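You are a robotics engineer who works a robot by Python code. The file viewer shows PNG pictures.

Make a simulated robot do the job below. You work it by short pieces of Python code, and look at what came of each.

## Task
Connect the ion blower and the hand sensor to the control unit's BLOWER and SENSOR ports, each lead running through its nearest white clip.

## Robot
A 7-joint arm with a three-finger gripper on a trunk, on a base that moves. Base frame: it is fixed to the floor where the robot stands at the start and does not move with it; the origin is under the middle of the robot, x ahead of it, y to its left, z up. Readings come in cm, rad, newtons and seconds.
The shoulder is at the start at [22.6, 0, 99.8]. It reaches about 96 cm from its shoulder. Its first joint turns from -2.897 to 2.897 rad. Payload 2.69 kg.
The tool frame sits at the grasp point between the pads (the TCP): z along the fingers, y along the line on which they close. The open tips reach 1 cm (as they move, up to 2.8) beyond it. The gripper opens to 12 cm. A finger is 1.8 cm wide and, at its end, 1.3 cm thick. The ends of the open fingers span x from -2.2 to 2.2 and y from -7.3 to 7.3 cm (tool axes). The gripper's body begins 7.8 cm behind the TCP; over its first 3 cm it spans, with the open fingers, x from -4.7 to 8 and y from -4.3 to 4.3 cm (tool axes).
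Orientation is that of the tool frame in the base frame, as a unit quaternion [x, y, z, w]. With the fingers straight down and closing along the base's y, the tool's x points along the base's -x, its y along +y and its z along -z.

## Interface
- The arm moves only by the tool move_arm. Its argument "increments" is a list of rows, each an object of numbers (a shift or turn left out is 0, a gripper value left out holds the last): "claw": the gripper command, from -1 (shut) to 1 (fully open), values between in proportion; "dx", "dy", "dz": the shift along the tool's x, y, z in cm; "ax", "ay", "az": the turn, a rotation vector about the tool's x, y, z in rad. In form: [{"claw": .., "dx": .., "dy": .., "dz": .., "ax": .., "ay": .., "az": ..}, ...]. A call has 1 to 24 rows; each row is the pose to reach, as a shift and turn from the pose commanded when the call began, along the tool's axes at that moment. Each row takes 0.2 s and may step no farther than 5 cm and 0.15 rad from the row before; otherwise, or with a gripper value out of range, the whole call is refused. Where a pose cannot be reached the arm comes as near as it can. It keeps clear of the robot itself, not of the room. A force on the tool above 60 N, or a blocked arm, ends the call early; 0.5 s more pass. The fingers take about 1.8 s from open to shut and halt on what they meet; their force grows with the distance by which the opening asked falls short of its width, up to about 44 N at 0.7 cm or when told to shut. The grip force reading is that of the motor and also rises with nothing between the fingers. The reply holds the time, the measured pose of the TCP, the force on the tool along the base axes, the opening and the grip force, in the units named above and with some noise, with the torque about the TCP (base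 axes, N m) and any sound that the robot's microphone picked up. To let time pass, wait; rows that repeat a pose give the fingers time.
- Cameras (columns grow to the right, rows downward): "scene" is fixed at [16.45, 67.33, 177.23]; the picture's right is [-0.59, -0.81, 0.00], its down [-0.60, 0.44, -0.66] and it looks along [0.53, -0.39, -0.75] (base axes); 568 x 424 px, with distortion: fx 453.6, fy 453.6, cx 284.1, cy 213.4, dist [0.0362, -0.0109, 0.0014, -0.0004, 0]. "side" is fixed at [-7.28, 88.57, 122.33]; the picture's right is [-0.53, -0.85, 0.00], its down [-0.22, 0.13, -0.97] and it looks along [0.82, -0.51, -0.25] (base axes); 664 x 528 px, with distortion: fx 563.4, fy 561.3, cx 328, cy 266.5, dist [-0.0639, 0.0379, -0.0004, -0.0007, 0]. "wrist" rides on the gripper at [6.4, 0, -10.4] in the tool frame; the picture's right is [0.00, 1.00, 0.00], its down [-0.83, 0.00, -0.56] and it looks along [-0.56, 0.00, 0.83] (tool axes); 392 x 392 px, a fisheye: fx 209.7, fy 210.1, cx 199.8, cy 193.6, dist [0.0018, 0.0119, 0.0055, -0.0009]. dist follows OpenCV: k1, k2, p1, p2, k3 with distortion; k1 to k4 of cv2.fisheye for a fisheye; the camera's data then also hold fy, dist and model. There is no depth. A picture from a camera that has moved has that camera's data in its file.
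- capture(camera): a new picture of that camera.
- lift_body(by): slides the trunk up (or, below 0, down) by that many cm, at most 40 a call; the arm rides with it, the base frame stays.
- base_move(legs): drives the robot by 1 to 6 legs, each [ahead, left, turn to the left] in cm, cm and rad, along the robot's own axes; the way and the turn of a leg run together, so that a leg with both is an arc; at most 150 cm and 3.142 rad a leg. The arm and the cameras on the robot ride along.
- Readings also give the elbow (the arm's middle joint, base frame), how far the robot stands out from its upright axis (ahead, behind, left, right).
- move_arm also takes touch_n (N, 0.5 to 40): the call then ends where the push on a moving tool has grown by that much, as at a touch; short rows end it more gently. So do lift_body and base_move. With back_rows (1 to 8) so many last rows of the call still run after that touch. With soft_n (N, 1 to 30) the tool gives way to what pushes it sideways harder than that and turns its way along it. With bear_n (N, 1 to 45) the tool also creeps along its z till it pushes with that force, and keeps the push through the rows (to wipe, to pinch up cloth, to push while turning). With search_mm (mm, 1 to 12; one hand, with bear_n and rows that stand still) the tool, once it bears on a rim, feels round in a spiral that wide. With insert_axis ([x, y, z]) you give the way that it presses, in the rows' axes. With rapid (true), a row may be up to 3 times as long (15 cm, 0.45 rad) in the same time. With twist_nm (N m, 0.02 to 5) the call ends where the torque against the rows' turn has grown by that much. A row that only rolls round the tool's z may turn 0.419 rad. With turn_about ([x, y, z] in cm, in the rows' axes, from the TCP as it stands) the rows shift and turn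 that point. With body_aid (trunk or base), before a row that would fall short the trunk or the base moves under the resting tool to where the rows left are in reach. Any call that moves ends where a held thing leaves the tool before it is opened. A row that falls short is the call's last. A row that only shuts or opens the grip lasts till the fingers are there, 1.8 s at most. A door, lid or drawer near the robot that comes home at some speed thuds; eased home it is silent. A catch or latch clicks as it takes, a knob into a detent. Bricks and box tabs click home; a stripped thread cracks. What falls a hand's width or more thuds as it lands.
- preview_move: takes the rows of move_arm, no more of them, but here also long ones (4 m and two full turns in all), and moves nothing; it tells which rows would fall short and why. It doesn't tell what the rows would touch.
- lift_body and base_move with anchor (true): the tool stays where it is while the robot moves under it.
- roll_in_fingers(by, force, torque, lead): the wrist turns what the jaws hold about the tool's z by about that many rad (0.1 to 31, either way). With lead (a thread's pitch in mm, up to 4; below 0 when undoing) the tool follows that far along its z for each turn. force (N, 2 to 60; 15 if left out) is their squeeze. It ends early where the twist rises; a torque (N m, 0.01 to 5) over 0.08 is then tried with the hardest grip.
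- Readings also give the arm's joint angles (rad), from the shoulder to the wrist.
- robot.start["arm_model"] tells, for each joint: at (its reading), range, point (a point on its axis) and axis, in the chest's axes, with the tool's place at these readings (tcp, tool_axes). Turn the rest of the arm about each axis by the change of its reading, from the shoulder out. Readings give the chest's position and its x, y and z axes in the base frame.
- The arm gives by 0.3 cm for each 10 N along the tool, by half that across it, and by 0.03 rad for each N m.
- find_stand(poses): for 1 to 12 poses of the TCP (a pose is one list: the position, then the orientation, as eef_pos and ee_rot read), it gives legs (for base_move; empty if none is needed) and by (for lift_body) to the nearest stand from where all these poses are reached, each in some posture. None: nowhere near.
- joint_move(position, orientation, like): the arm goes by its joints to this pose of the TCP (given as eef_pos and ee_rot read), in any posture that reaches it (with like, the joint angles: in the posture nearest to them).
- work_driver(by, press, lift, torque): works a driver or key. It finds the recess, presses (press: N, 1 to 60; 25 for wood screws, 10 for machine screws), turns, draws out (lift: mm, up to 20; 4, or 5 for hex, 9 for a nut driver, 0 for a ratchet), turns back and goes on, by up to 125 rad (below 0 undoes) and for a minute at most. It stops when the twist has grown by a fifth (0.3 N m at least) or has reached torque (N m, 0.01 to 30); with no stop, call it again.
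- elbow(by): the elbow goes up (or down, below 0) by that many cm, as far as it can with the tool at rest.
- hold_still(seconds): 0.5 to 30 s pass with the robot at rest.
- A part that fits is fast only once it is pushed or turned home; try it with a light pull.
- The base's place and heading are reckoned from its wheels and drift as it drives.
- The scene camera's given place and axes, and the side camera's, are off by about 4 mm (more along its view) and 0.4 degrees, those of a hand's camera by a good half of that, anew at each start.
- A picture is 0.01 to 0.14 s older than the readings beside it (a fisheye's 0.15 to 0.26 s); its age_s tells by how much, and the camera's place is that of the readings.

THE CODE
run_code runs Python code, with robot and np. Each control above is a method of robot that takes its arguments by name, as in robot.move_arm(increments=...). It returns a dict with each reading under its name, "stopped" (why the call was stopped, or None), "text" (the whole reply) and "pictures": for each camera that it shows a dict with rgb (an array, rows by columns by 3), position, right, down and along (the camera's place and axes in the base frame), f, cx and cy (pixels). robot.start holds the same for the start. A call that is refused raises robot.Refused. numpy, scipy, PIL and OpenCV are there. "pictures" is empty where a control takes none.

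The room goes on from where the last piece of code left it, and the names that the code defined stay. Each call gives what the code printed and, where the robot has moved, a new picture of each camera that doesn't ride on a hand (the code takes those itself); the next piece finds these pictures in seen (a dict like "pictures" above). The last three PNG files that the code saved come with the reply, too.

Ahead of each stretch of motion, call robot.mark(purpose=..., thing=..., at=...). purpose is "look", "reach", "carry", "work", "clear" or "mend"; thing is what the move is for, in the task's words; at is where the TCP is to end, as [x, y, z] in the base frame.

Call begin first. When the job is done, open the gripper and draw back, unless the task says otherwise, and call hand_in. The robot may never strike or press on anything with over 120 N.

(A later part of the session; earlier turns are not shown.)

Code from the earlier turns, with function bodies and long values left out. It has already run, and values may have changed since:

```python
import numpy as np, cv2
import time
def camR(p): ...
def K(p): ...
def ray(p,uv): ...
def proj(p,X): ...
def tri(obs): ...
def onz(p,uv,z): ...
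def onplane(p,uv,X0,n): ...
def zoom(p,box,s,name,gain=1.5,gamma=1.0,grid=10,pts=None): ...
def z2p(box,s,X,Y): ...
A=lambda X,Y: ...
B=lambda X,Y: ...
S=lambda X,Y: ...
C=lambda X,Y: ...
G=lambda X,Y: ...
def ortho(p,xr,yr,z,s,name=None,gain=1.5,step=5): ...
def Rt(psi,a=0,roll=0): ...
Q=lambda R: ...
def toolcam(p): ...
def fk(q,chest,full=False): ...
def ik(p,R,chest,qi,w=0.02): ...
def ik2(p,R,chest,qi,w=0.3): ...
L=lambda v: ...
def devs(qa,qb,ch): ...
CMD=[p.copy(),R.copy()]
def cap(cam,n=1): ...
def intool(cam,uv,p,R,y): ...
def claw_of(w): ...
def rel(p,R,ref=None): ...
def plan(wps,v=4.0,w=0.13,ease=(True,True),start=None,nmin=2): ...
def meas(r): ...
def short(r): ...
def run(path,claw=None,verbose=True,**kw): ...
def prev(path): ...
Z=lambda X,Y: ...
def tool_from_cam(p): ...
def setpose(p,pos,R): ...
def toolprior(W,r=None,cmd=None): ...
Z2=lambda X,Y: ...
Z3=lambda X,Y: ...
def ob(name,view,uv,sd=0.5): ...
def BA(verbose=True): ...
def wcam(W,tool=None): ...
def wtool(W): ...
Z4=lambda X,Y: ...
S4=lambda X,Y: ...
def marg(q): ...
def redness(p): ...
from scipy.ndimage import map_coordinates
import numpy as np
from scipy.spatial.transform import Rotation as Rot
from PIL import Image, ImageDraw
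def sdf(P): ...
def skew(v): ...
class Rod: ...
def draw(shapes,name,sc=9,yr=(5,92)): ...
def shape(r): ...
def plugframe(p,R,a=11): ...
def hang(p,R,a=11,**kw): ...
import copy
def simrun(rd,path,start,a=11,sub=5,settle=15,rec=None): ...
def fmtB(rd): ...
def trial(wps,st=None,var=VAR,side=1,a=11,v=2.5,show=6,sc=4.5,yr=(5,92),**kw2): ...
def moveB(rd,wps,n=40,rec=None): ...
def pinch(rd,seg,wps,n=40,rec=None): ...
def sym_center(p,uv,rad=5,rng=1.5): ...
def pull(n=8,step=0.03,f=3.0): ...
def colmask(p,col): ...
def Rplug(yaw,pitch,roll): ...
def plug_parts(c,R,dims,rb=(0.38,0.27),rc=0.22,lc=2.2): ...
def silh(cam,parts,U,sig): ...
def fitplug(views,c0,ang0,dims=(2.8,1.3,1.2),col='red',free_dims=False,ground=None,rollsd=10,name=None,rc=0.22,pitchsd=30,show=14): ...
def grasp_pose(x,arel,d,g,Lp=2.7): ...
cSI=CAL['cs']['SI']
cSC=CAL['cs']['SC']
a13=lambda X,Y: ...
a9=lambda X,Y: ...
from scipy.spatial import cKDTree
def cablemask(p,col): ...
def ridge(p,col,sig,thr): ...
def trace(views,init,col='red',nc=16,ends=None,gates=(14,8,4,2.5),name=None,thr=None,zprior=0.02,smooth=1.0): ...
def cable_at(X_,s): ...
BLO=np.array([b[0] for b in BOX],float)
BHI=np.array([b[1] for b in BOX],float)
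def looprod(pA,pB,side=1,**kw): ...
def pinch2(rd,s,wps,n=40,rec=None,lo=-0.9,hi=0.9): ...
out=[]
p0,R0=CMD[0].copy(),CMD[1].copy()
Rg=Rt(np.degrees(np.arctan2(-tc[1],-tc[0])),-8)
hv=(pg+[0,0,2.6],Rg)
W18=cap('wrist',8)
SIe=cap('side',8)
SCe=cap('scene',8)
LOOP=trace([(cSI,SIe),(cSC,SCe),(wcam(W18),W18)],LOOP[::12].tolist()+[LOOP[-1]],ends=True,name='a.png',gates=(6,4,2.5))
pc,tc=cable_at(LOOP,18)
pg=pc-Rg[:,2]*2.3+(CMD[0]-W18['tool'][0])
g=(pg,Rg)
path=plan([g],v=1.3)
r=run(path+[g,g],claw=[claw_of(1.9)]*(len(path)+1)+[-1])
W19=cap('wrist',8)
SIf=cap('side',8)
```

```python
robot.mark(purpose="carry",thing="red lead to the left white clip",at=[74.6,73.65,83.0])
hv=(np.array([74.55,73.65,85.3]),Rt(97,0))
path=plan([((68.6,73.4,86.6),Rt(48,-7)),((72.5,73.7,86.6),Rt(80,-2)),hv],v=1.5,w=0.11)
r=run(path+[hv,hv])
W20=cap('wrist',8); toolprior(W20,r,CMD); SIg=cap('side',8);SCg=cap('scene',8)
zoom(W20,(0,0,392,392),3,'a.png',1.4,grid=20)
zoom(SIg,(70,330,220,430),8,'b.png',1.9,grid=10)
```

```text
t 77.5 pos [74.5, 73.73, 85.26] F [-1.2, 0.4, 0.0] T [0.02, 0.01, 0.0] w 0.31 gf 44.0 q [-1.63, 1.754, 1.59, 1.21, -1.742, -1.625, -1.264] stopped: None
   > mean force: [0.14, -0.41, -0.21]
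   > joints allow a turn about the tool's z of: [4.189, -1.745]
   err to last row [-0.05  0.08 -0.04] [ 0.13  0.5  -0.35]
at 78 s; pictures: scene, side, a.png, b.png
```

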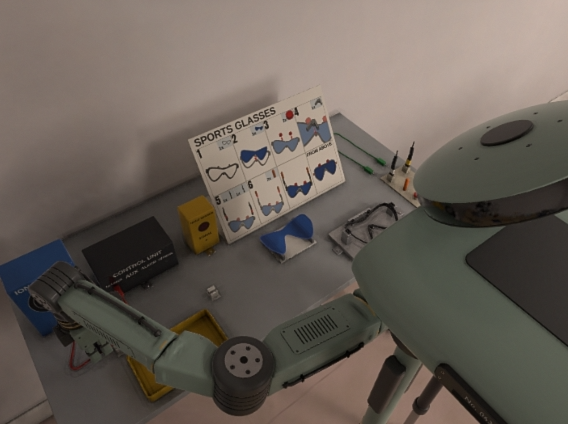

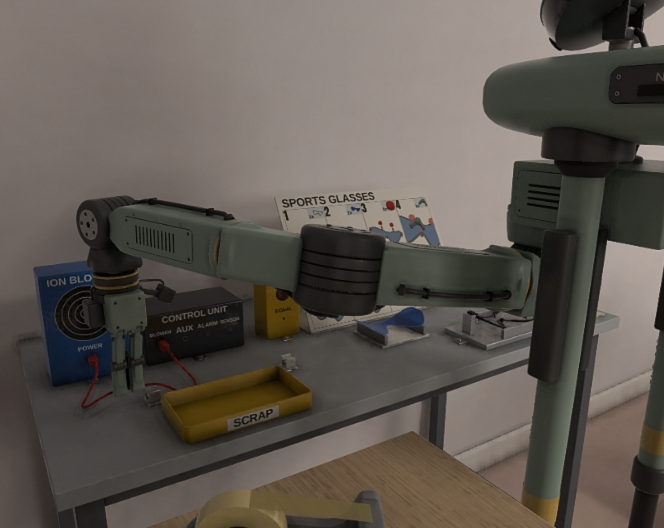

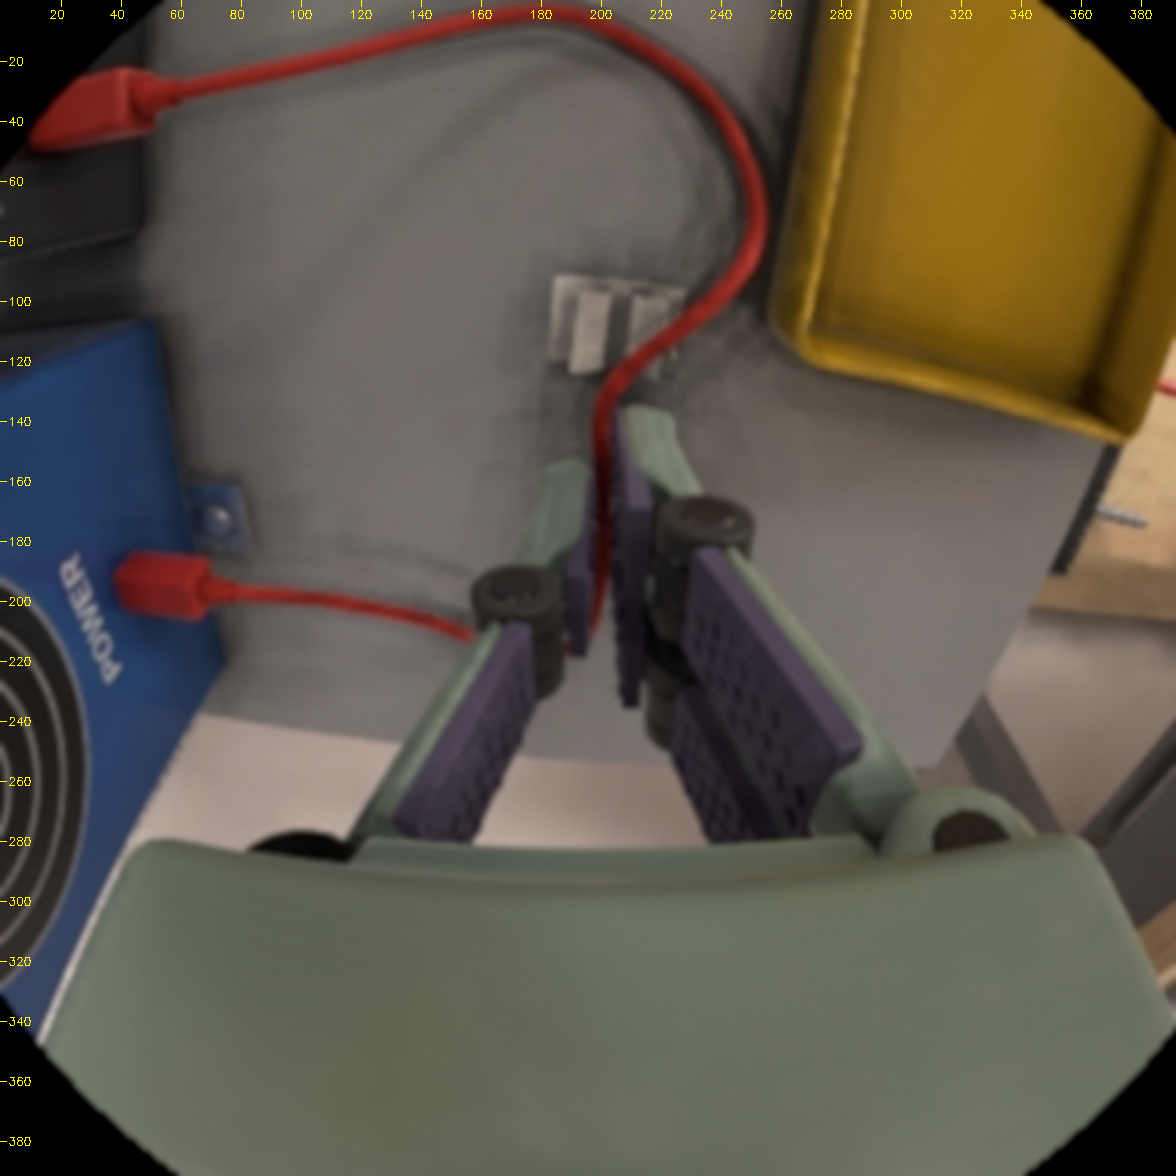

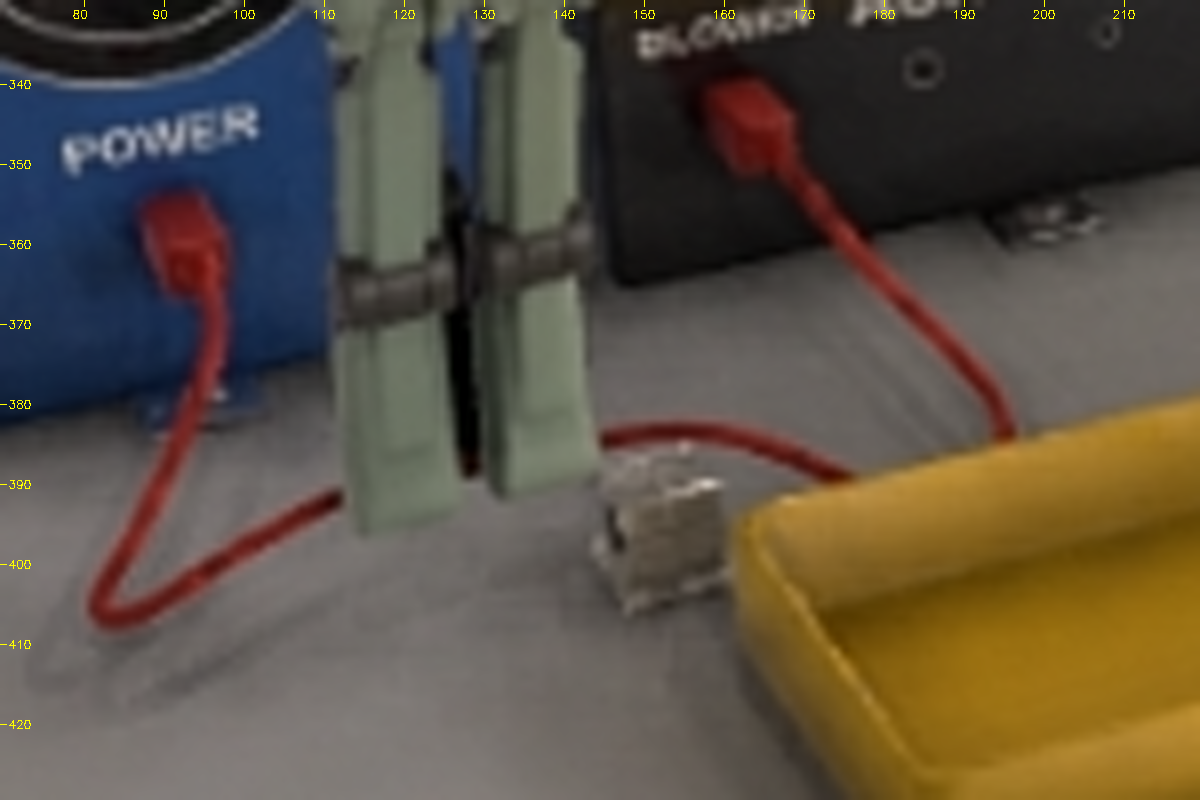

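```python
c20=wcam(W20)
init=[(84.9,76.62,83.85),(81,77.2,83),(77,78.8,82),(74.5,78,82),(74.5,74,82.9),(74.7,71.3,83),(73,69.3,82.7),(71.5,67,81.5),(72.5,64,81),(76,62.5,81.5),(80,63.5,83),(84.9,64.8,83.85)]
X20=trace([(cSI,SIg),(cSC,SCg),(c20,W20)],init,ends=True,name='a.png',nc=22,smooth=0.3)
for i in range(0,len(X20),6): print(i*0.25,X20[i])
im=ortho(c20,(69,80),(63,78),81.3,70,'b.png',1.7,1)
xs=np.arange(73,76.5,0.05); prof=np.mean([map_coordinates(W20['rgb'].mean(-1),proj(c20,np.c_[xs,np.full(len(xs),y),np.full(len(xs),81.3)])[:,::-1].T,order=3) for y in (69.4,69.6,69.8)],0)
print(np.c_[xs,prof].round(2).tolist()[14:52])
```

```text
0.0 [84.89 76.63 83.87]
1.5 [83.4  76.67 83.79]
3.0 [81.99 76.95 83.39]
4.5 [80.77 77.52 82.73]
6.0 [79.72 78.27 81.98]
7.5 [78.71 79.11 81.26]
9.0 [77.58 79.92 80.7 ]
10.5 [76.16 80.18 80.76]
12.0 [75.1  79.44 81.47]
13.5 [74.55 78.28 82.25]
15.0 [74.34 76.94 82.86]
16.5 [74.33 75.47 83.18]
18.0 [74.45 73.98 83.21]
19.5 [74.69 72.51 83.04]
21.0 [74.63 71.03 82.93]
22.5 [73.79 69.82 83.14]
24.0 [72.79 68.72 83.05]
25.5 [72.17 67.51 82.46]
27.0 [72.21 66.24 81.67]
28.5 [72.76 65.04 80.98]
30.0 [73.71 64.01 80.46]
31.5 [74.98 63.25 80.26]
33.0 [76.35 62.82 80.61]
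34.5 [77.61 63.06 81.36]
36.0 [78.73 63.63 82.18]
37.5 [79.89 64.19 82.95]
39.0 [81.18 64.61 83.59]
40.5 [82.61 64.83 83.96]
42.0 [84.1  64.87 83.99]
[[73.7, 70.42], [73.75, 71.07], [73.8, 71.93], [73.85, 72.46], [73.9, 73.09], [73.95, 74.14], [74.0, 75.52], [74.05, 77.34], [74.1, 79.84], [74.15, 82.59], [74.2, 84.42], [74.25, 83.26], [74.3, 77.81], [74.35, 68.3], [74.4, 57.22], [74.45, 49.01], [74.5, 45.57], [74.55, 45.21], [74.6, 45.55], [74.65, 45.53], [74.7, 45.77], [74.75, 48.22], [74.8, 54.79], [74.85, 65.75], [74.9, 78.72], [74.95, 88.75], [75.0, 92.84], [75.05, 93.21], [75.1, 92.53], [75.15, 92.13], [75.2, 92.27], [75.25, 92.38], [75.3, 92.22], [75.35, 92.54], [75.4, 93.42], [75.45, 93.65], [75.5, 91.29], [75.55, 85.19]]
at 78 s; pictures: a.png, b.png
```

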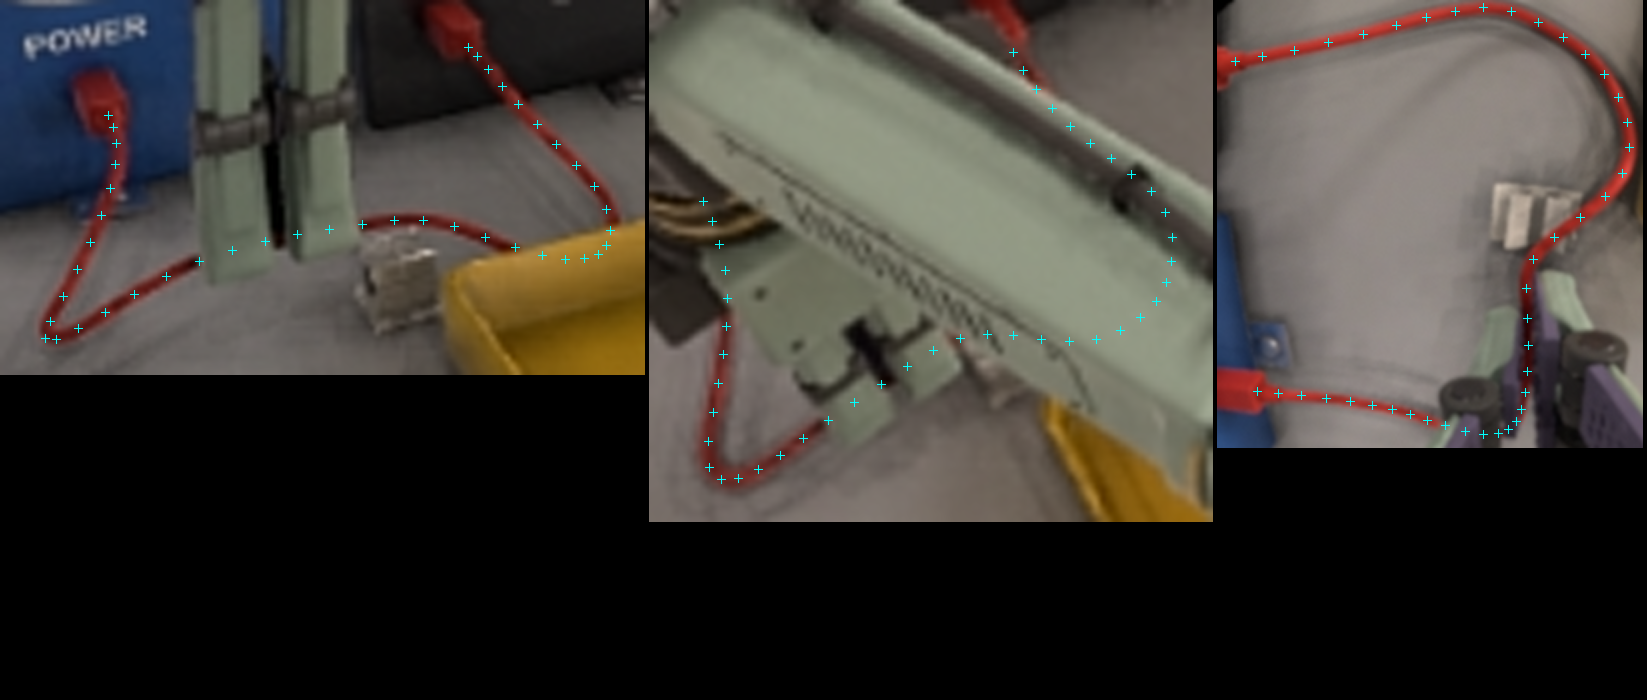

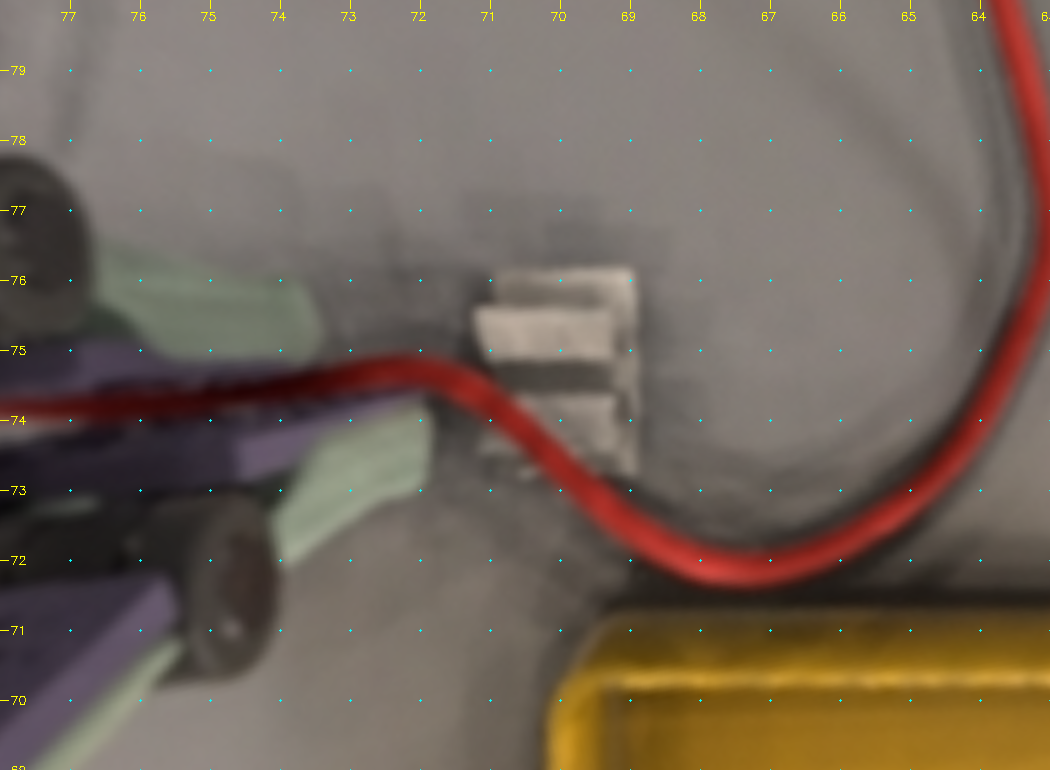

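```python
def tool_pin(p,R,h=2.25,pit=3.4):
    c=p+R[:,2]*h; u=R@np.array([-np.cos(np.radians(pit)),0,-np.sin(np.radians(pit))])
    return c,u
def pinch3(rd,s,poses,n_per=3,settle=10,lo=-2.2,hi=0.9,sign=1,h=2.25,pit=3.4):
    sa=(rd.seg+rd.loc[:,0]/rd.l)*rd.l; idx=[i for i in np.where((sign*(sa-s)>lo)&(sign*(sa-s)<hi)&(rd.seg<rd.N))[0]]; off=sign*(sa[idx]-s)
    base=[p for p in rd.pins if rd.seg[p[0]]==rd.N]; cur=rd.P[idx].copy()
    for p_,R_ in poses:
        c,u=tool_pin(np.array(p_,float),R_,h,pit); tg=c+np.outer(off,u)
        for j in range(1,n_per+1):
            rd.pins=base+[(i,x,8.0) for i,x in zip(idx,cur+(tg-cur)*j/n_per)]; rd.step(rd.p0,rd.R0)
        cur=tg
    for j in range(settle): rd.step(rd.p0,rd.R0)
    return rd
def curvedist(rd,X_):
    xs=np.array([np.interp(np.linspace(0,rd.N,200),np.arange(rd.N+1),rd.x[:,k]) for k in range(3)]).T
    return np.sqrt(np.mean(cKDTree(xs).query(X_)[0]**2))
carry=[g]+path+[hv]
res=[]
t0=time.time()
for lam in (3.5,5):
  for set_ in (0.6,1.0):
    for mu,gj in ((0.3,0.75),(0.8,0.75),(0.5,0.3)):
        rd=looprod((84.9,64.8,83.85),(84.9,76.65,83.85),Lc=43.0,lam=lam,set_=set_,mu=mu,gj=gj,N=24); d0=curvedist(rd,LOOP)
        pinch3(rd,43-18,carry); d1=curvedist(rd,X20); res.append((d1,d0,lam,set_,mu,gj,rd)); print(lam,set_,mu,gj,round(d0,2),round(d1,2))
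print(time.time()-t0)
res.sort(key=lambda a:a[0])
Image.fromarray(np.hstack([np.array(draw([np.vstack([X20,X20[-1]]),shape(a[-1])],None,sc=11,yr=(54,89))) for a in res[:4]])).save('a.png')
```

```text
Traceback (most recent call last):
  File "code65", line 24, in <module>
    rd=looprod((84.9,64.8,83.85),(84.9,76.65,83.85),Lc=43.0,lam=lam,set_=set_,mu=mu,gj=gj,N=24); d0=curvedist(rd,LOOP)
  File "code59", line 9, in looprod
    for i in range(3): rd.step(np.array(pA)+[0,0,0],R0,contact=False) ; rd.V*=0
                       ~~~~~~~^^^^^^^^^^^^^^^^^^^^^^^^^^^^^^^^^^^^^^^
IndexError: index 22 is out of bounds for axis 0 with size 22
at 78 s; pictures: none, as the robot has not moved
```

```python
def looprod(pA,pB,side=1,**kw):
    rd=Rod(side=side,**kw); rd.q=Rot.from_rotvec(Rod(side=side,N=rd.N,Lc=rd.N*rd.l).th0).as_matrix(); R0=np.diag([-1.,-1,1])
    rd.p0=np.array(pA,float);rd.R0=R0; rd.R,rd.x,_=rd.fk(rd.q)
    idx=np.where(rd.seg==rd.N)[0][:8]; b0=rd.x[-1].copy()
    for t in np.r_[np.linspace(0,1,15),np.ones(15)]:
        rd.pins=[(i,b0+(np.array(pB)-b0)*t+rd.loc[i],2.0) for i in idx]; rd.step(np.array(pA),R0)
    return rd
res=[]
t0=time.time()
for lam in (3.5,5):
  for set_ in (0.6,1.0):
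    for mu,gj in ((0.3,0.75),(0.8,0.75),(0.5,0.3)):
        rd=looprod((84.9,64.8,83.85),(84.9,76.65,83.85),Lc=43.0,lam=lam,set_=set_,mu=mu,gj=gj,N=24); d0=curvedist(rd,LOOP)
        pinch3(rd,43-18,carry); d1=curvedist(rd,X20); res.append((d1,d0,lam,set_,mu,gj,rd)); print(lam,set_,mu,gj,round(d0,2),round(d1,2))
print(time.time()-t0)
res.sort(key=lambda a:a[0])
Image.fromarray(np.hstack([np.array(draw([np.vstack([X20,X20[-1]]),shape(a[-1])],None,sc=11,yr=(54,89))) for a in res[:4]])).save('a.png')
```

```text
3.5 0.6 0.3 0.75 0.53 0.82
3.5 0.6 0.8 0.75 0.85 0.72
3.5 0.6 0.5 0.3 0.67 0.74
3.5 1.0 0.3 0.75 0.51 0.65
3.5 1.0 0.8 0.75 0.68 0.63
3.5 1.0 0.5 0.3 0.46 0.61
5 0.6 0.3 0.75 1.41 0.79
5 0.6 0.8 0.75 1.36 0.73
5 0.6 0.5 0.3 1.38 0.76
5 1.0 0.3 0.75 0.51 0.65
5 1.0 0.8 0.75 0.33 0.65
5 1.0 0.5 0.3 0.46 0.62
41.66364526748657
at 78 s; pictures: a.png
```

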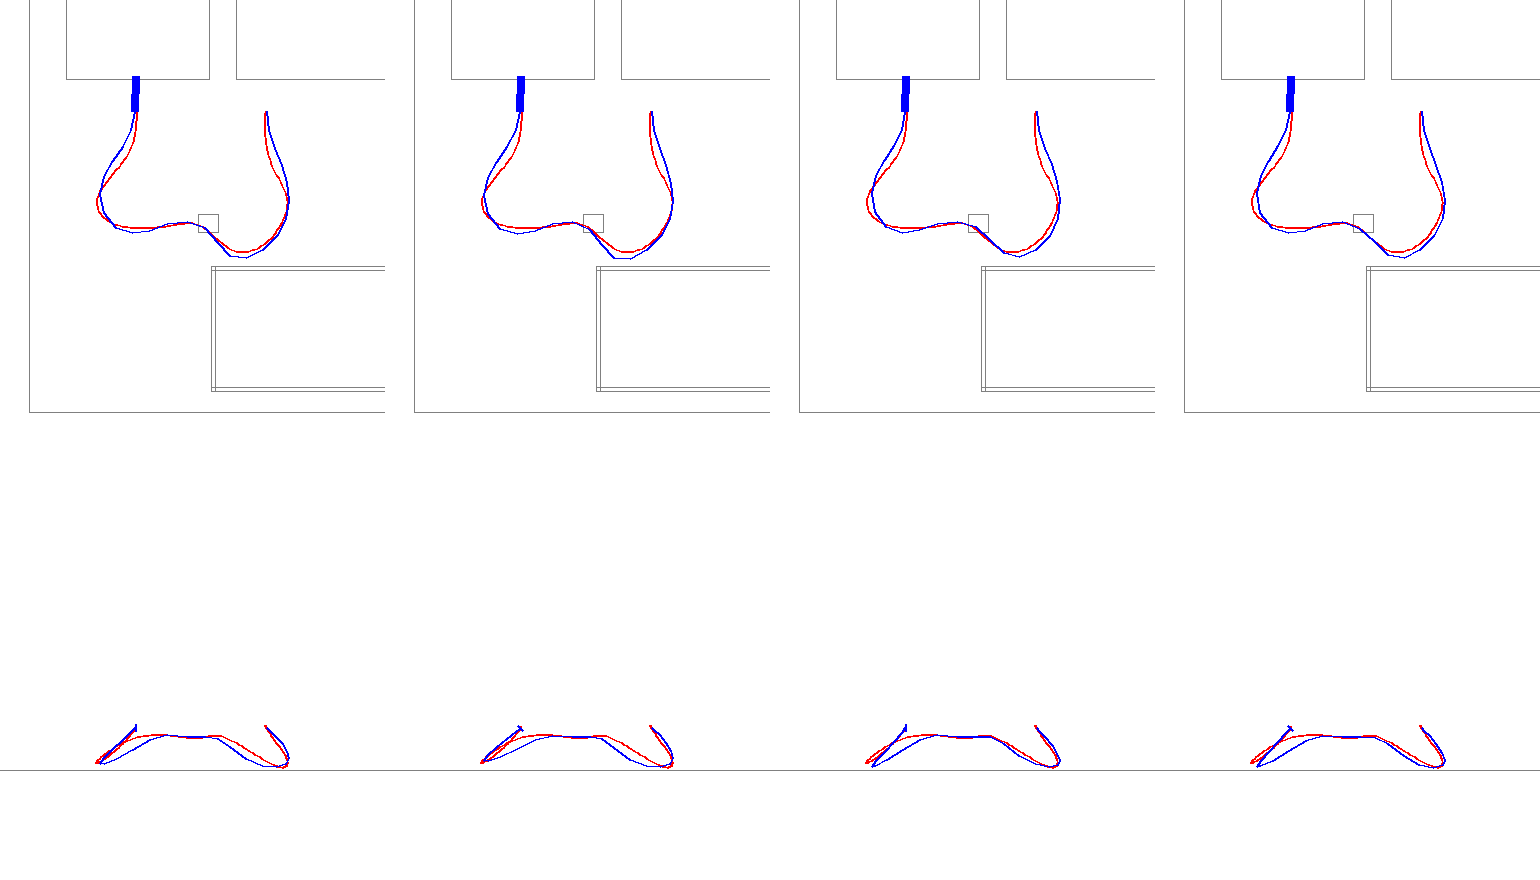

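```python
base=[a[-1] for a in res if a[2]==5 and a[3]==1.0]
def at_clip(rd,s0,s1,yc=70.07):
    sa=(rd.seg+rd.loc[:,0]/rd.l)*rd.l; k=(sa>s0)&(sa<s1)&(rd.seg<rd.N); P_=rd.P[k]; o=np.argsort(P_[:,1]); P_=P_[o]
    ys=yc+np.array([0.95,0,-0.95]); return np.interp(ys,P_[:,1],P_[:,0]),np.interp(ys,P_[:,1],P_[:,2])
t0=time.time(); keep={}
for y,psi in [(73.7,115),(73.7,135),(74.0,155),(75,115),(75,135),(76.5,100),(76.5,115),(76.5,130),(78,90),(78,105),(78,120)]:
    rd=copy.deepcopy(base[0]); x=74.68-2.2*np.sin(np.radians(psi-90))*0.9; cur=hv
    for it in range(2):
        tg=(np.array([x,y,84.7]),Rt(psi,0)); pinch3(rd,25,plan([tg],start=cur,v=1,w=0.12),n_per=2,settle=6); cur=tg
        xx,zz=at_clip(rd,12,24); 
        if it==0: x+=(74.62-xx[1])*1.2
    keep[(y,psi)]=rd
    print(y,psi,'x',round(x,2),'cable x',xx,'z',zz,'angle',round(np.degrees(np.arctan2(xx[0]-xx[2],1.9)),1))
print(time.time()-t0)
Image.fromarray(np.hstack([np.array(draw([shape(keep[k])],None,sc=10,yr=(54,89))) for k in [(73.7,135),(75,135),(76.5,115),(78,105)]])).save('a.png')
```

```text
73.7 115 x 74.49 cable x [75.11 74.73 73.84] z [82.4  82.48 82.54] angle 33.7
73.7 135 x 73.1 cable x [74.8  74.63 74.23] z [82.28 82.33 82.38] angle 16.6
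74.0 155 x 70.88 cable x [75.26 75.33 75.09] z [80.63 80.34 80.25] angle 5.1
75 115 x 75.37 cable x [75.4  74.49 73.42] z [82.53 82.55 82.18] angle 46.1
75 135 x 73.33 cable x [74.98 74.61 73.98] z [82.22 82.2  82.09] angle 27.8
76.5 100 x 77.57 cable x [74.15 73.59 73.5 ] z [82.15 81.41 80.89] angle 18.9
76.5 115 x 76.34 cable x [74.73 73.91 73.52] z [82.49 81.89 81.25] angle 32.6
76.5 130 x 74.48 cable x [74.98 74.29 73.73] z [82.21 81.96 81.42] angle 33.3
78 90 x 77.56 cable x [73.41 73.53 73.8 ] z [80.8  80.48 80.3 ] angle -11.7
78 105 x 76.87 cable x [73.68 73.63 73.74] z [81.29 80.82 80.46] angle -2.0
78 120 x 75.74 cable x [74.16 73.85 73.8 ] z [81.64 81.11 80.65] angle 10.7
24.760340929031372
at 78 s; pictures: a.png
```

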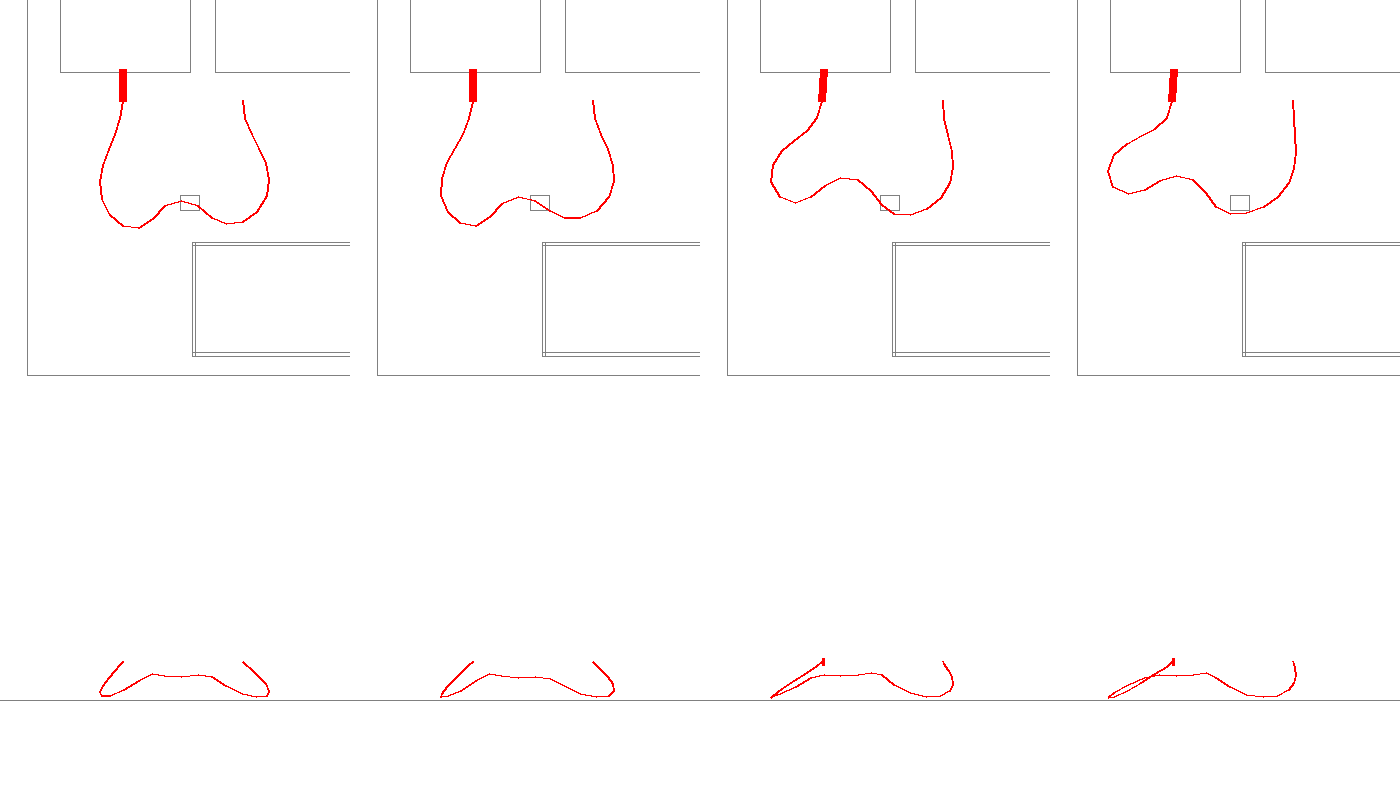

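```python
BLO[5]=(0,0,0);BHI[5]=(1,1,1)
ims=[]
for psi,zt,b in [(90,86,0),(100,86,0),(100,86,1),(95,88.5,1)]:
    rd=copy.deepcopy(base[b]); e1=(np.array([74.65,66.6,85.0]),Rt(psi,0))
    pinch3(rd,25,plan([((74.6,70.5,zt),Rt((97+psi)/2,0)),((74.65,66.9,zt),Rt(psi,0)),e1],start=hv,v=1,w=0.12),n_per=3,settle=8); s1=shape(rd)
    xx,zz=at_clip(rd,25,33); print(psi,zt,xx,zz)
    pinch3(rd,25,plan([((74.65,66.6,83.0),Rt(psi,0))],start=e1,v=0.6),n_per=3,settle=8); s2=shape(rd)
    xx,zz=at_clip(rd,25,33); print('   low',xx,zz,'tray push',rd.Nf[(rd.n[:,0]>0.5)].sum())
    ims.append(np.array(draw([shape(base[b]),s1,s2],None,sc=11,yr=(54,89))))
Image.fromarray(np.hstack(ims)).save('a.png')
```

```text
90 86 [74.12 74.03 74.15] [82.83 82.84 82.86]
   low [74.32 74.21 74.29] [82.02 81.76 81.46] tray push 0.1458214189134047
100 86 [73.97 73.85 73.97] [82.87 82.88 82.88]
   low [74.44 74.23 74.21] [80.3  80.31 80.44] tray push 0.06532540445522365
100 86 [74.02 73.87 73.97] [82.3  82.42 82.57]
   low [74.1  73.94 74.03] [81.19 81.1  81.02] tray push 0.08585870537505888
95 88.5 [74.19 74.05 74.11] [82.02 82.18 82.39]
   low [74.19 74.04 74.12] [81.   80.94 80.91] tray push 0.05546032249483501
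at 78 s; pictures: a.png
```

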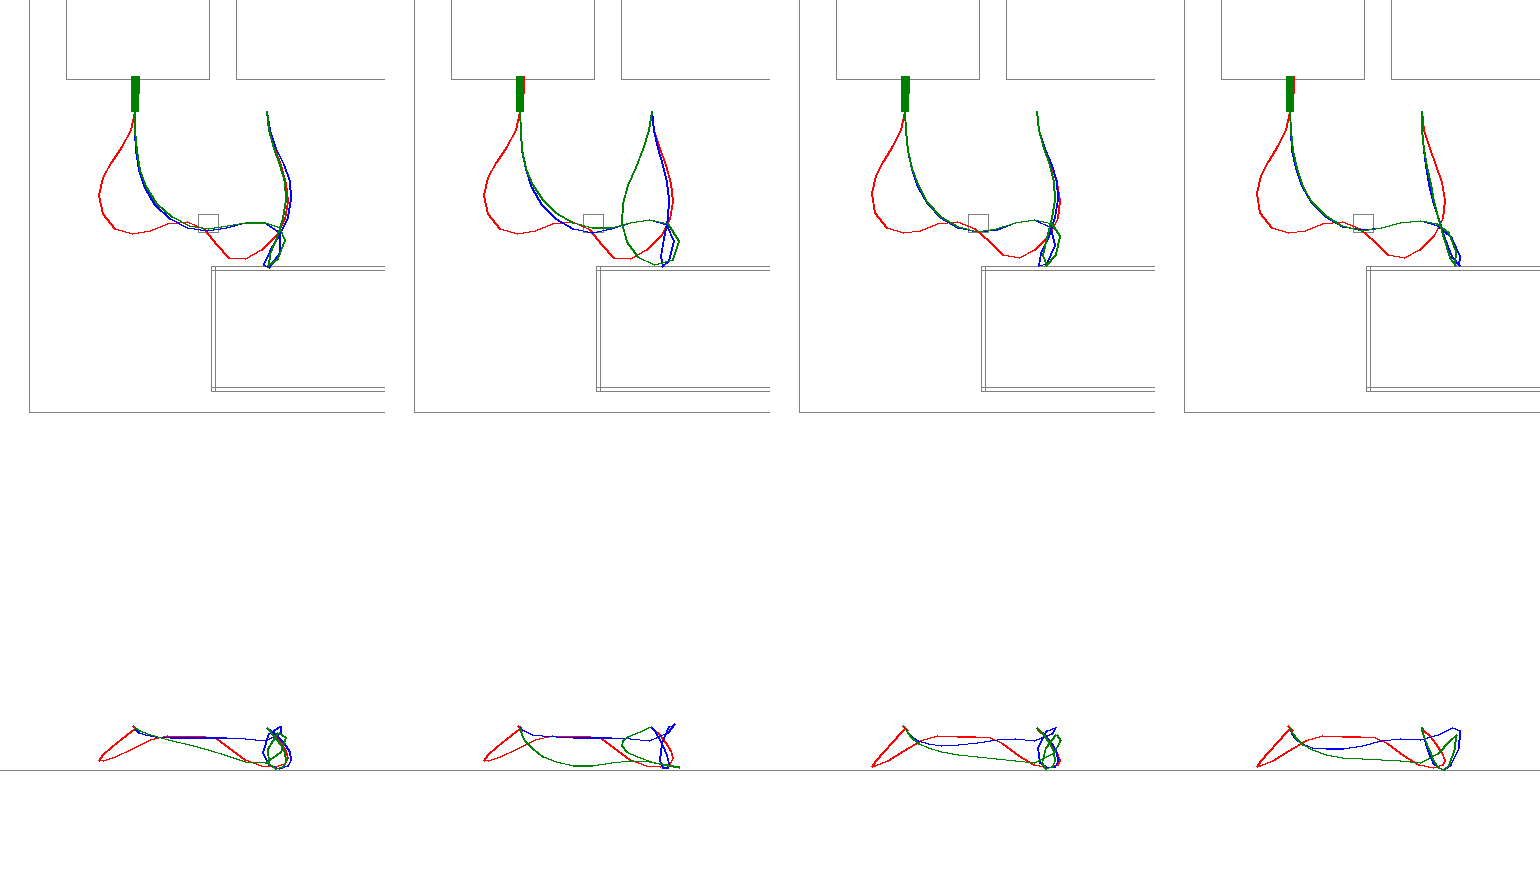

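```python
ims=[];t0=time.time()
for psi,b in [(80,0),(80,1)]:
    rd=copy.deepcopy(base[b]); e1=(np.array([74.9,66.6,85.0]),Rt(psi,0))
    pinch3(rd,25,plan([((70.5,72,87.5),Rt(65,0)),((70.8,67.5,87.5),Rt(55,0)),((74,66.7,86.5),Rt(psi,0)),e1],start=hv,v=1.2,w=0.12),n_per=3,settle=8); s1=shape(rd)
    xx,zz=at_clip(rd,25,33); print('over tray',psi,xx,zz)
    pinch3(rd,25,plan([((74.9,66.6,83.0),Rt(psi,0))],start=e1,v=0.6),n_per=3,settle=8); s2=shape(rd)
    xx,zz=at_clip(rd,25,33); print('   low',xx,zz)
    ims.append(np.array(draw([shape(base[b]),s1,s2],None,sc=10,yr=(54,89))))
for sp,psi,kw in [(26,90,dict(mu=0.3)),(26,100,dict(mu=0.8)),(27,90,dict(mu=0.5,gj=0.3))]:
    rd=looprod((84.9,64.8,83.85),(84.9,76.65,83.85),Lc=43.0,lam=5,N=24,**kw); s0=shape(rd)
    c_,t_=cable_at(LOOP,sp); ps0=np.degrees(np.arctan2(-t_[1],-t_[0])); g0=(c_+[0,0,2.25],Rt(ps0,0)); e1=(np.array([74.7,73.6,85.0]),Rt(psi,0))
    pinch3(rd,43-sp,[g0],lo=-0.9); pinch3(rd,43-sp,plan([(g0[0]+[0.5,1,1.8],Rt(ps0-8,0)),((72,72,86.5),Rt(110,0)),e1],start=g0,v=1.2,w=0.12),settle=8,lo=-0.9); s1=shape(rd)
    xx,zz=at_clip(rd,9,43-sp); print('repinch',sp,round(ps0),psi,xx,zz)
    pinch3(rd,43-sp,plan([((74.7,73.6,83.0),Rt(psi,0))],start=e1,v=0.6),settle=8,lo=-0.9); s2=shape(rd)
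    xx,zz=at_clip(rd,9,43-sp); print('   low',xx,zz)
    ims.append(np.array(draw([s0,s1,s2],None,sc=10,yr=(54,89))))
print(time.time()-t0)
Image.fromarray(np.hstack(ims)).save('a.png')
```

```text
over tray 80 [74.51 74.47 74.58] [82.34 82.43 82.57]
   low [74.63 74.56 74.64] [80.83 80.77 80.78]
over tray 80 [74.5  74.45 74.57] [82.27 82.4  82.55]
   low [74.55 74.49 74.61] [81.07 80.99 80.95]
repinch 26 162 90 [74.62 74.69 74.85] [82.14 81.95 81.79]
   low [74.71 74.83 75.03] [80.32 80.28 80.3 ]
repinch 26 162 100 [74.79 74.85 74.98] [82.2  82.03 81.89]
   low [74.85 74.96 75.15] [80.35 80.31 80.31]
repinch 27 169 90 [74.84 75.02 75.35] [82.54 82.51 82.51]
   low [74.93 75.18 75.59] [80.67 80.76 80.93]
21.711783409118652
at 78 s; pictures: a.png
```

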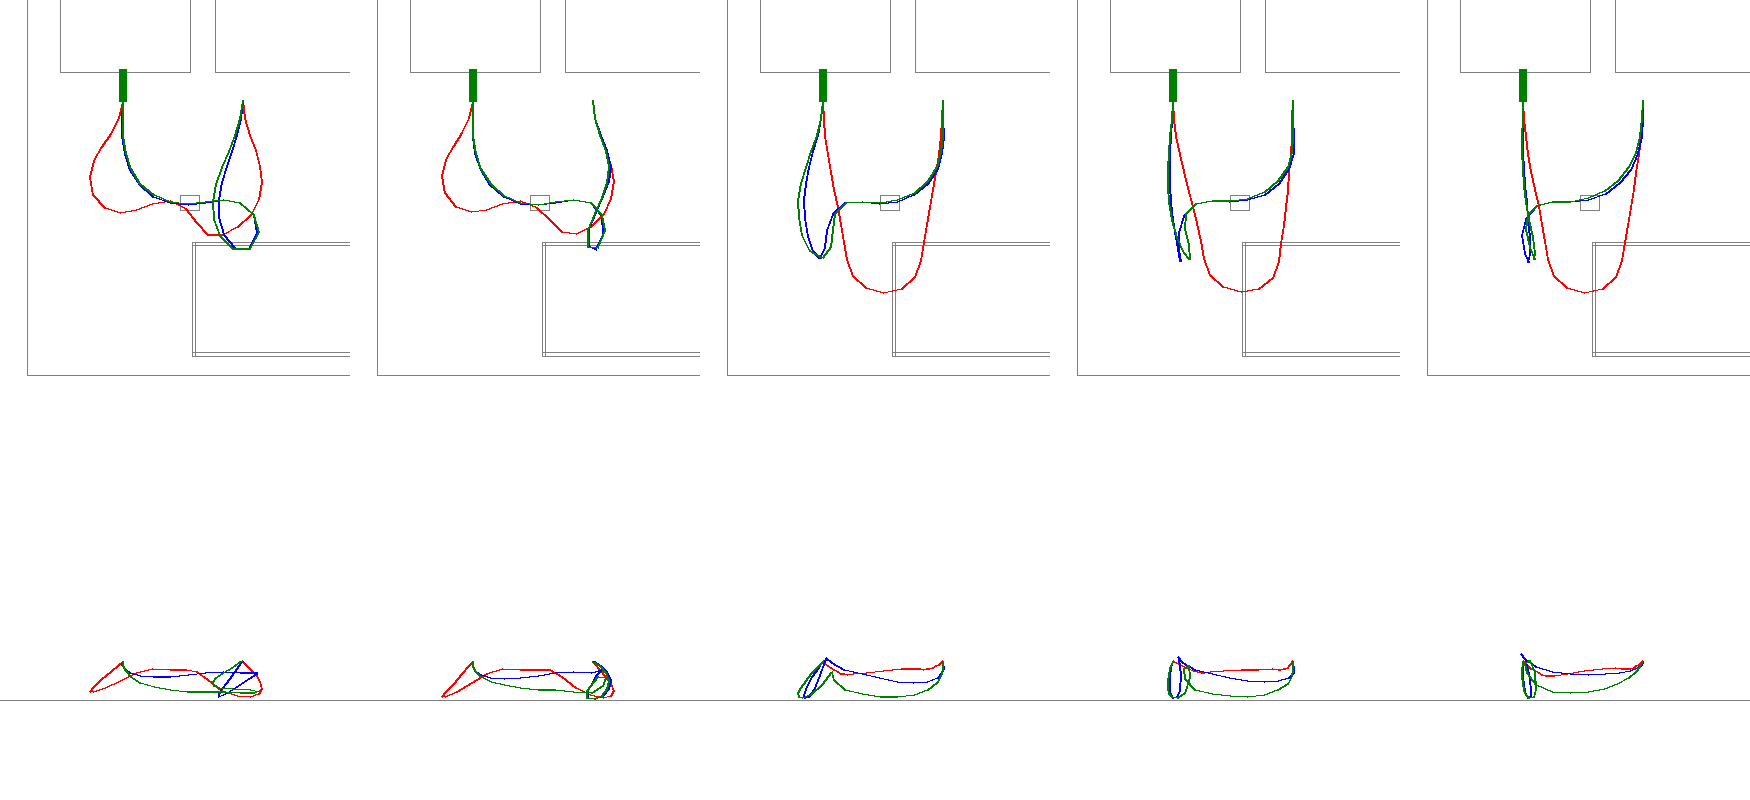

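```python
ims=[];t0=time.time()
L0=looprod((84.9,64.8,83.85),(84.9,76.65,83.85),Lc=43.0,lam=5,N=24,mu=0.5)
for sp,psi in [(23.5,92),(24.5,90),(24.5,100),(25.2,92),(25.8,88)]:
    rd=copy.deepcopy(L0); s0=shape(rd)
    c_,t_=cable_at(LOOP,sp); ps0=np.degrees(np.arctan2(-t_[1],-t_[0])); g0=(c_+[0,0,2.25],Rt(ps0,0)); e1=(np.array([74.7,73.6,85.0]),Rt(psi,0))
    pinch3(rd,43-sp,[g0],lo=-0.9); pinch3(rd,43-sp,plan([(g0[0]+[0.5,1,1.8],Rt(ps0-8,0)),((72,72,86.5),Rt(110,0)),e1],start=g0,v=1.2,w=0.12),settle=8,lo=-1.9,hi=1.9); s1=shape(rd)
    xx,zz=at_clip(rd,9,43-sp); print('repinch',sp,c_,round(ps0),psi,xx,zz)
    pinch3(rd,43-sp,plan([((74.7,73.6,83.0),Rt(psi,0))],start=e1,v=0.6),settle=8,lo=-1.9,hi=1.9); s2=shape(rd)
    xx,zz=at_clip(rd,9,43-sp); print('   low',xx,zz)
    ims.append(np.array(draw([s0,s1,s2],None,sc=10,yr=(54,89))))
Image.fromarray(np.hstack(ims)).save('a.png')
c18=wcam(W18)
im=ortho(c18,(61,75),(61,76),82.75,60,None,1.7,1)
for sp,col in [(25.2,(0,255,0))]:
    c_,t_=cable_at(LOOP,sp); R_=Rt(np.degrees(np.arctan2(-t_[1],-t_[0])),0)
    for x0,x1,y0,y1 in [(-2.2,2.2,0.7,2.0),(-0.9,0.9,-0.7,-2.0)]:
        pp=np.array([c_+R_@[a,b,0] for a,b in [(x0,y0),(x1,y0),(x1,y1),(x0,y1)]]); cv2.polylines(im,[np.c_[(76-pp[:,1])*60,(75-pp[:,0])*60].astype(np.int32)],True,col,1)
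Image.fromarray(im).save('b.png')
```

```text
repinch 23.5 [66.11 67.97 83.02] 116 92 [74.58 74.44 74.34] [82.28 81.84 81.3 ]
   low [74.84 74.94 75.04] [80.53 80.41 80.33]
repinch 24.5 [66.7  67.17 83.03] 137 90 [74.44 74.26 74.19] [82.47 82.23 82.01]
   low [74.45 74.29 74.25] [80.59 80.5  80.43]
repinch 24.5 [66.7  67.17 83.03] 137 100 [74.8  74.65 74.57] [82.46 82.23 82.01]
   low [74.81 74.69 74.64] [80.56 80.43 80.34]
repinch 25.2 [67.32 66.75 82.99] 152 92 [74.52 74.41 74.45] [82.47 82.31 82.17]
   low [74.55 74.46 74.53] [80.63 80.61 80.63]
repinch 25.8 [67.77 66.55 82.95] 159 88 [74.46 74.48 74.58] [82.5  82.4  82.31]
   low [74.49 74.55 74.71] [80.63 80.65 80.69]
at 78 s; pictures: a.png, b.png
```

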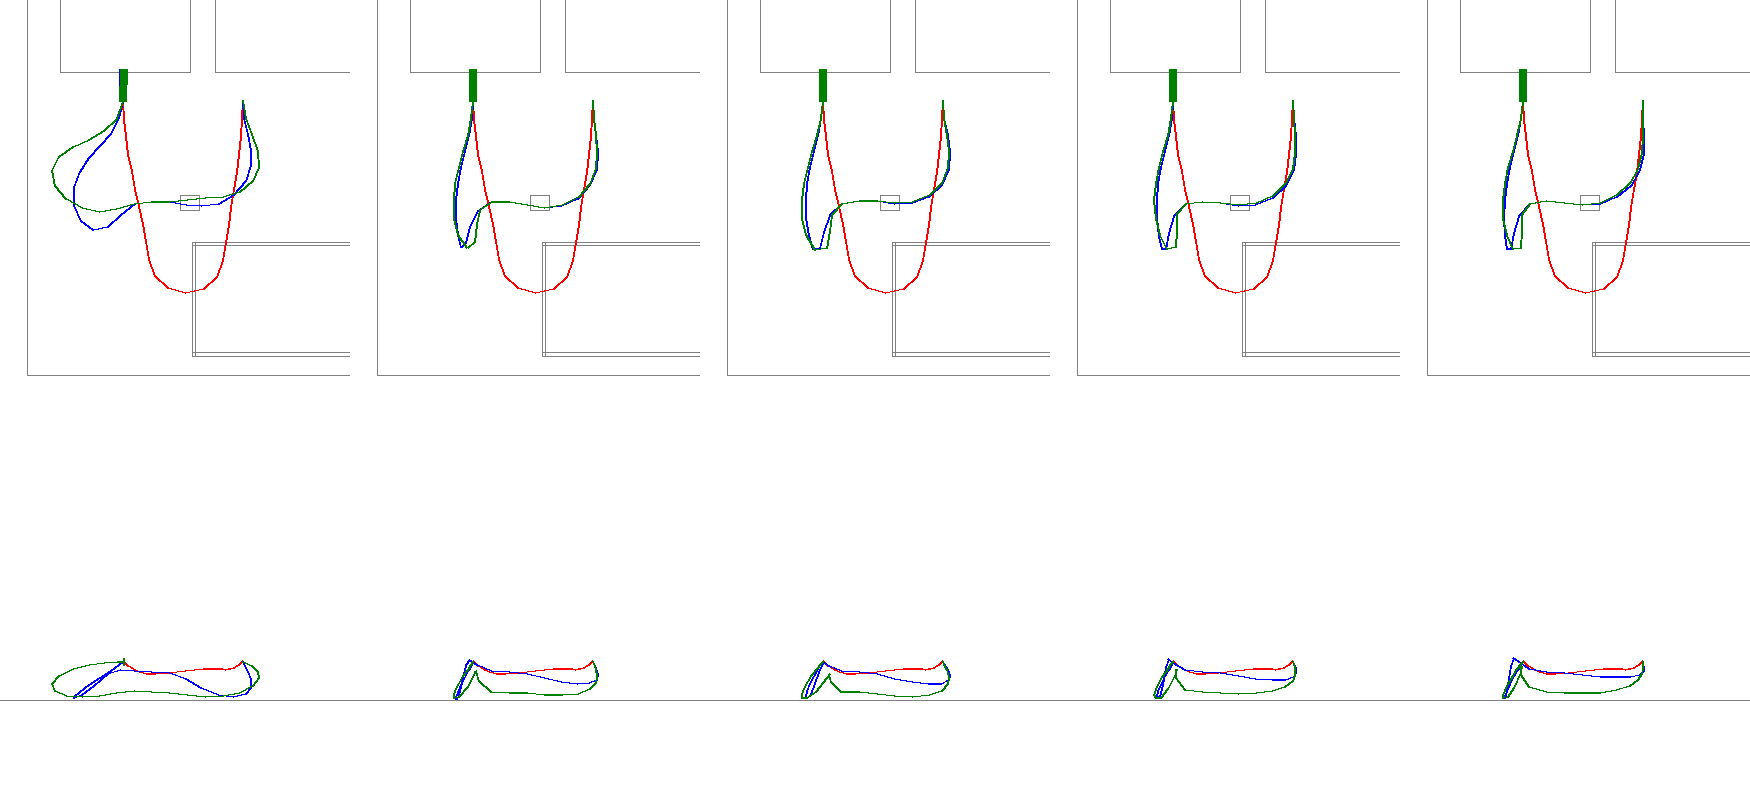

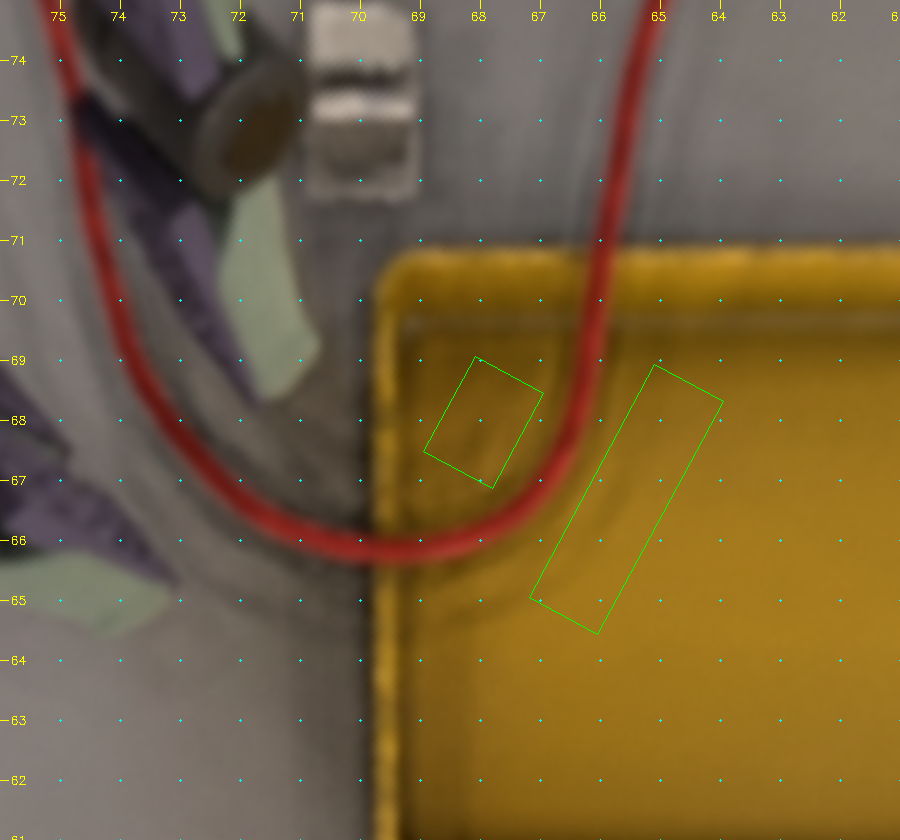

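```python
rel_=(np.array([67.6,72.4,85.3]),Rt(43,-6))
ims=[]
for zt in (87,89.5):
  for b in (0,1):
    rd=copy.deepcopy(base[b]); pth=plan([((73.6,73.7,zt-0.5),Rt(85,-4)),((69.3,73.2,zt),Rt(52,-10)),rel_],start=hv,v=1.3,w=0.11); mx=0; rec=[]
    for a in pth:
        pinch3(rd,25,[a],n_per=4,settle=0); mx=max(mx,rd.Nf[(rd.n[:,0]>0.6)].sum()); rec.append(shape(rd))
    rd.pins=[p for p in rd.pins if rd.seg[p[0]]==rd.N]
    for i in range(20): rd.step(rd.p0,rd.R0)
    print(zt,b,'push',round(mx,3),'dist to first loop',curvedist(rd,LOOP).round(2))
    ims.append(np.array(draw(rec[::3]+[shape(rd)],None,sc=10,yr=(54,89))))
Image.fromarray(np.hstack(ims)).save('a.png')
```

```text
87 0 push 0.403 dist to first loop 1.15
87 1 push 0.282 dist to first loop 0.85
89.5 0 push 0.275 dist to first loop 1.39
89.5 1 push 0.232 dist to first loop 0.89
at 78 s; pictures: a.png
```

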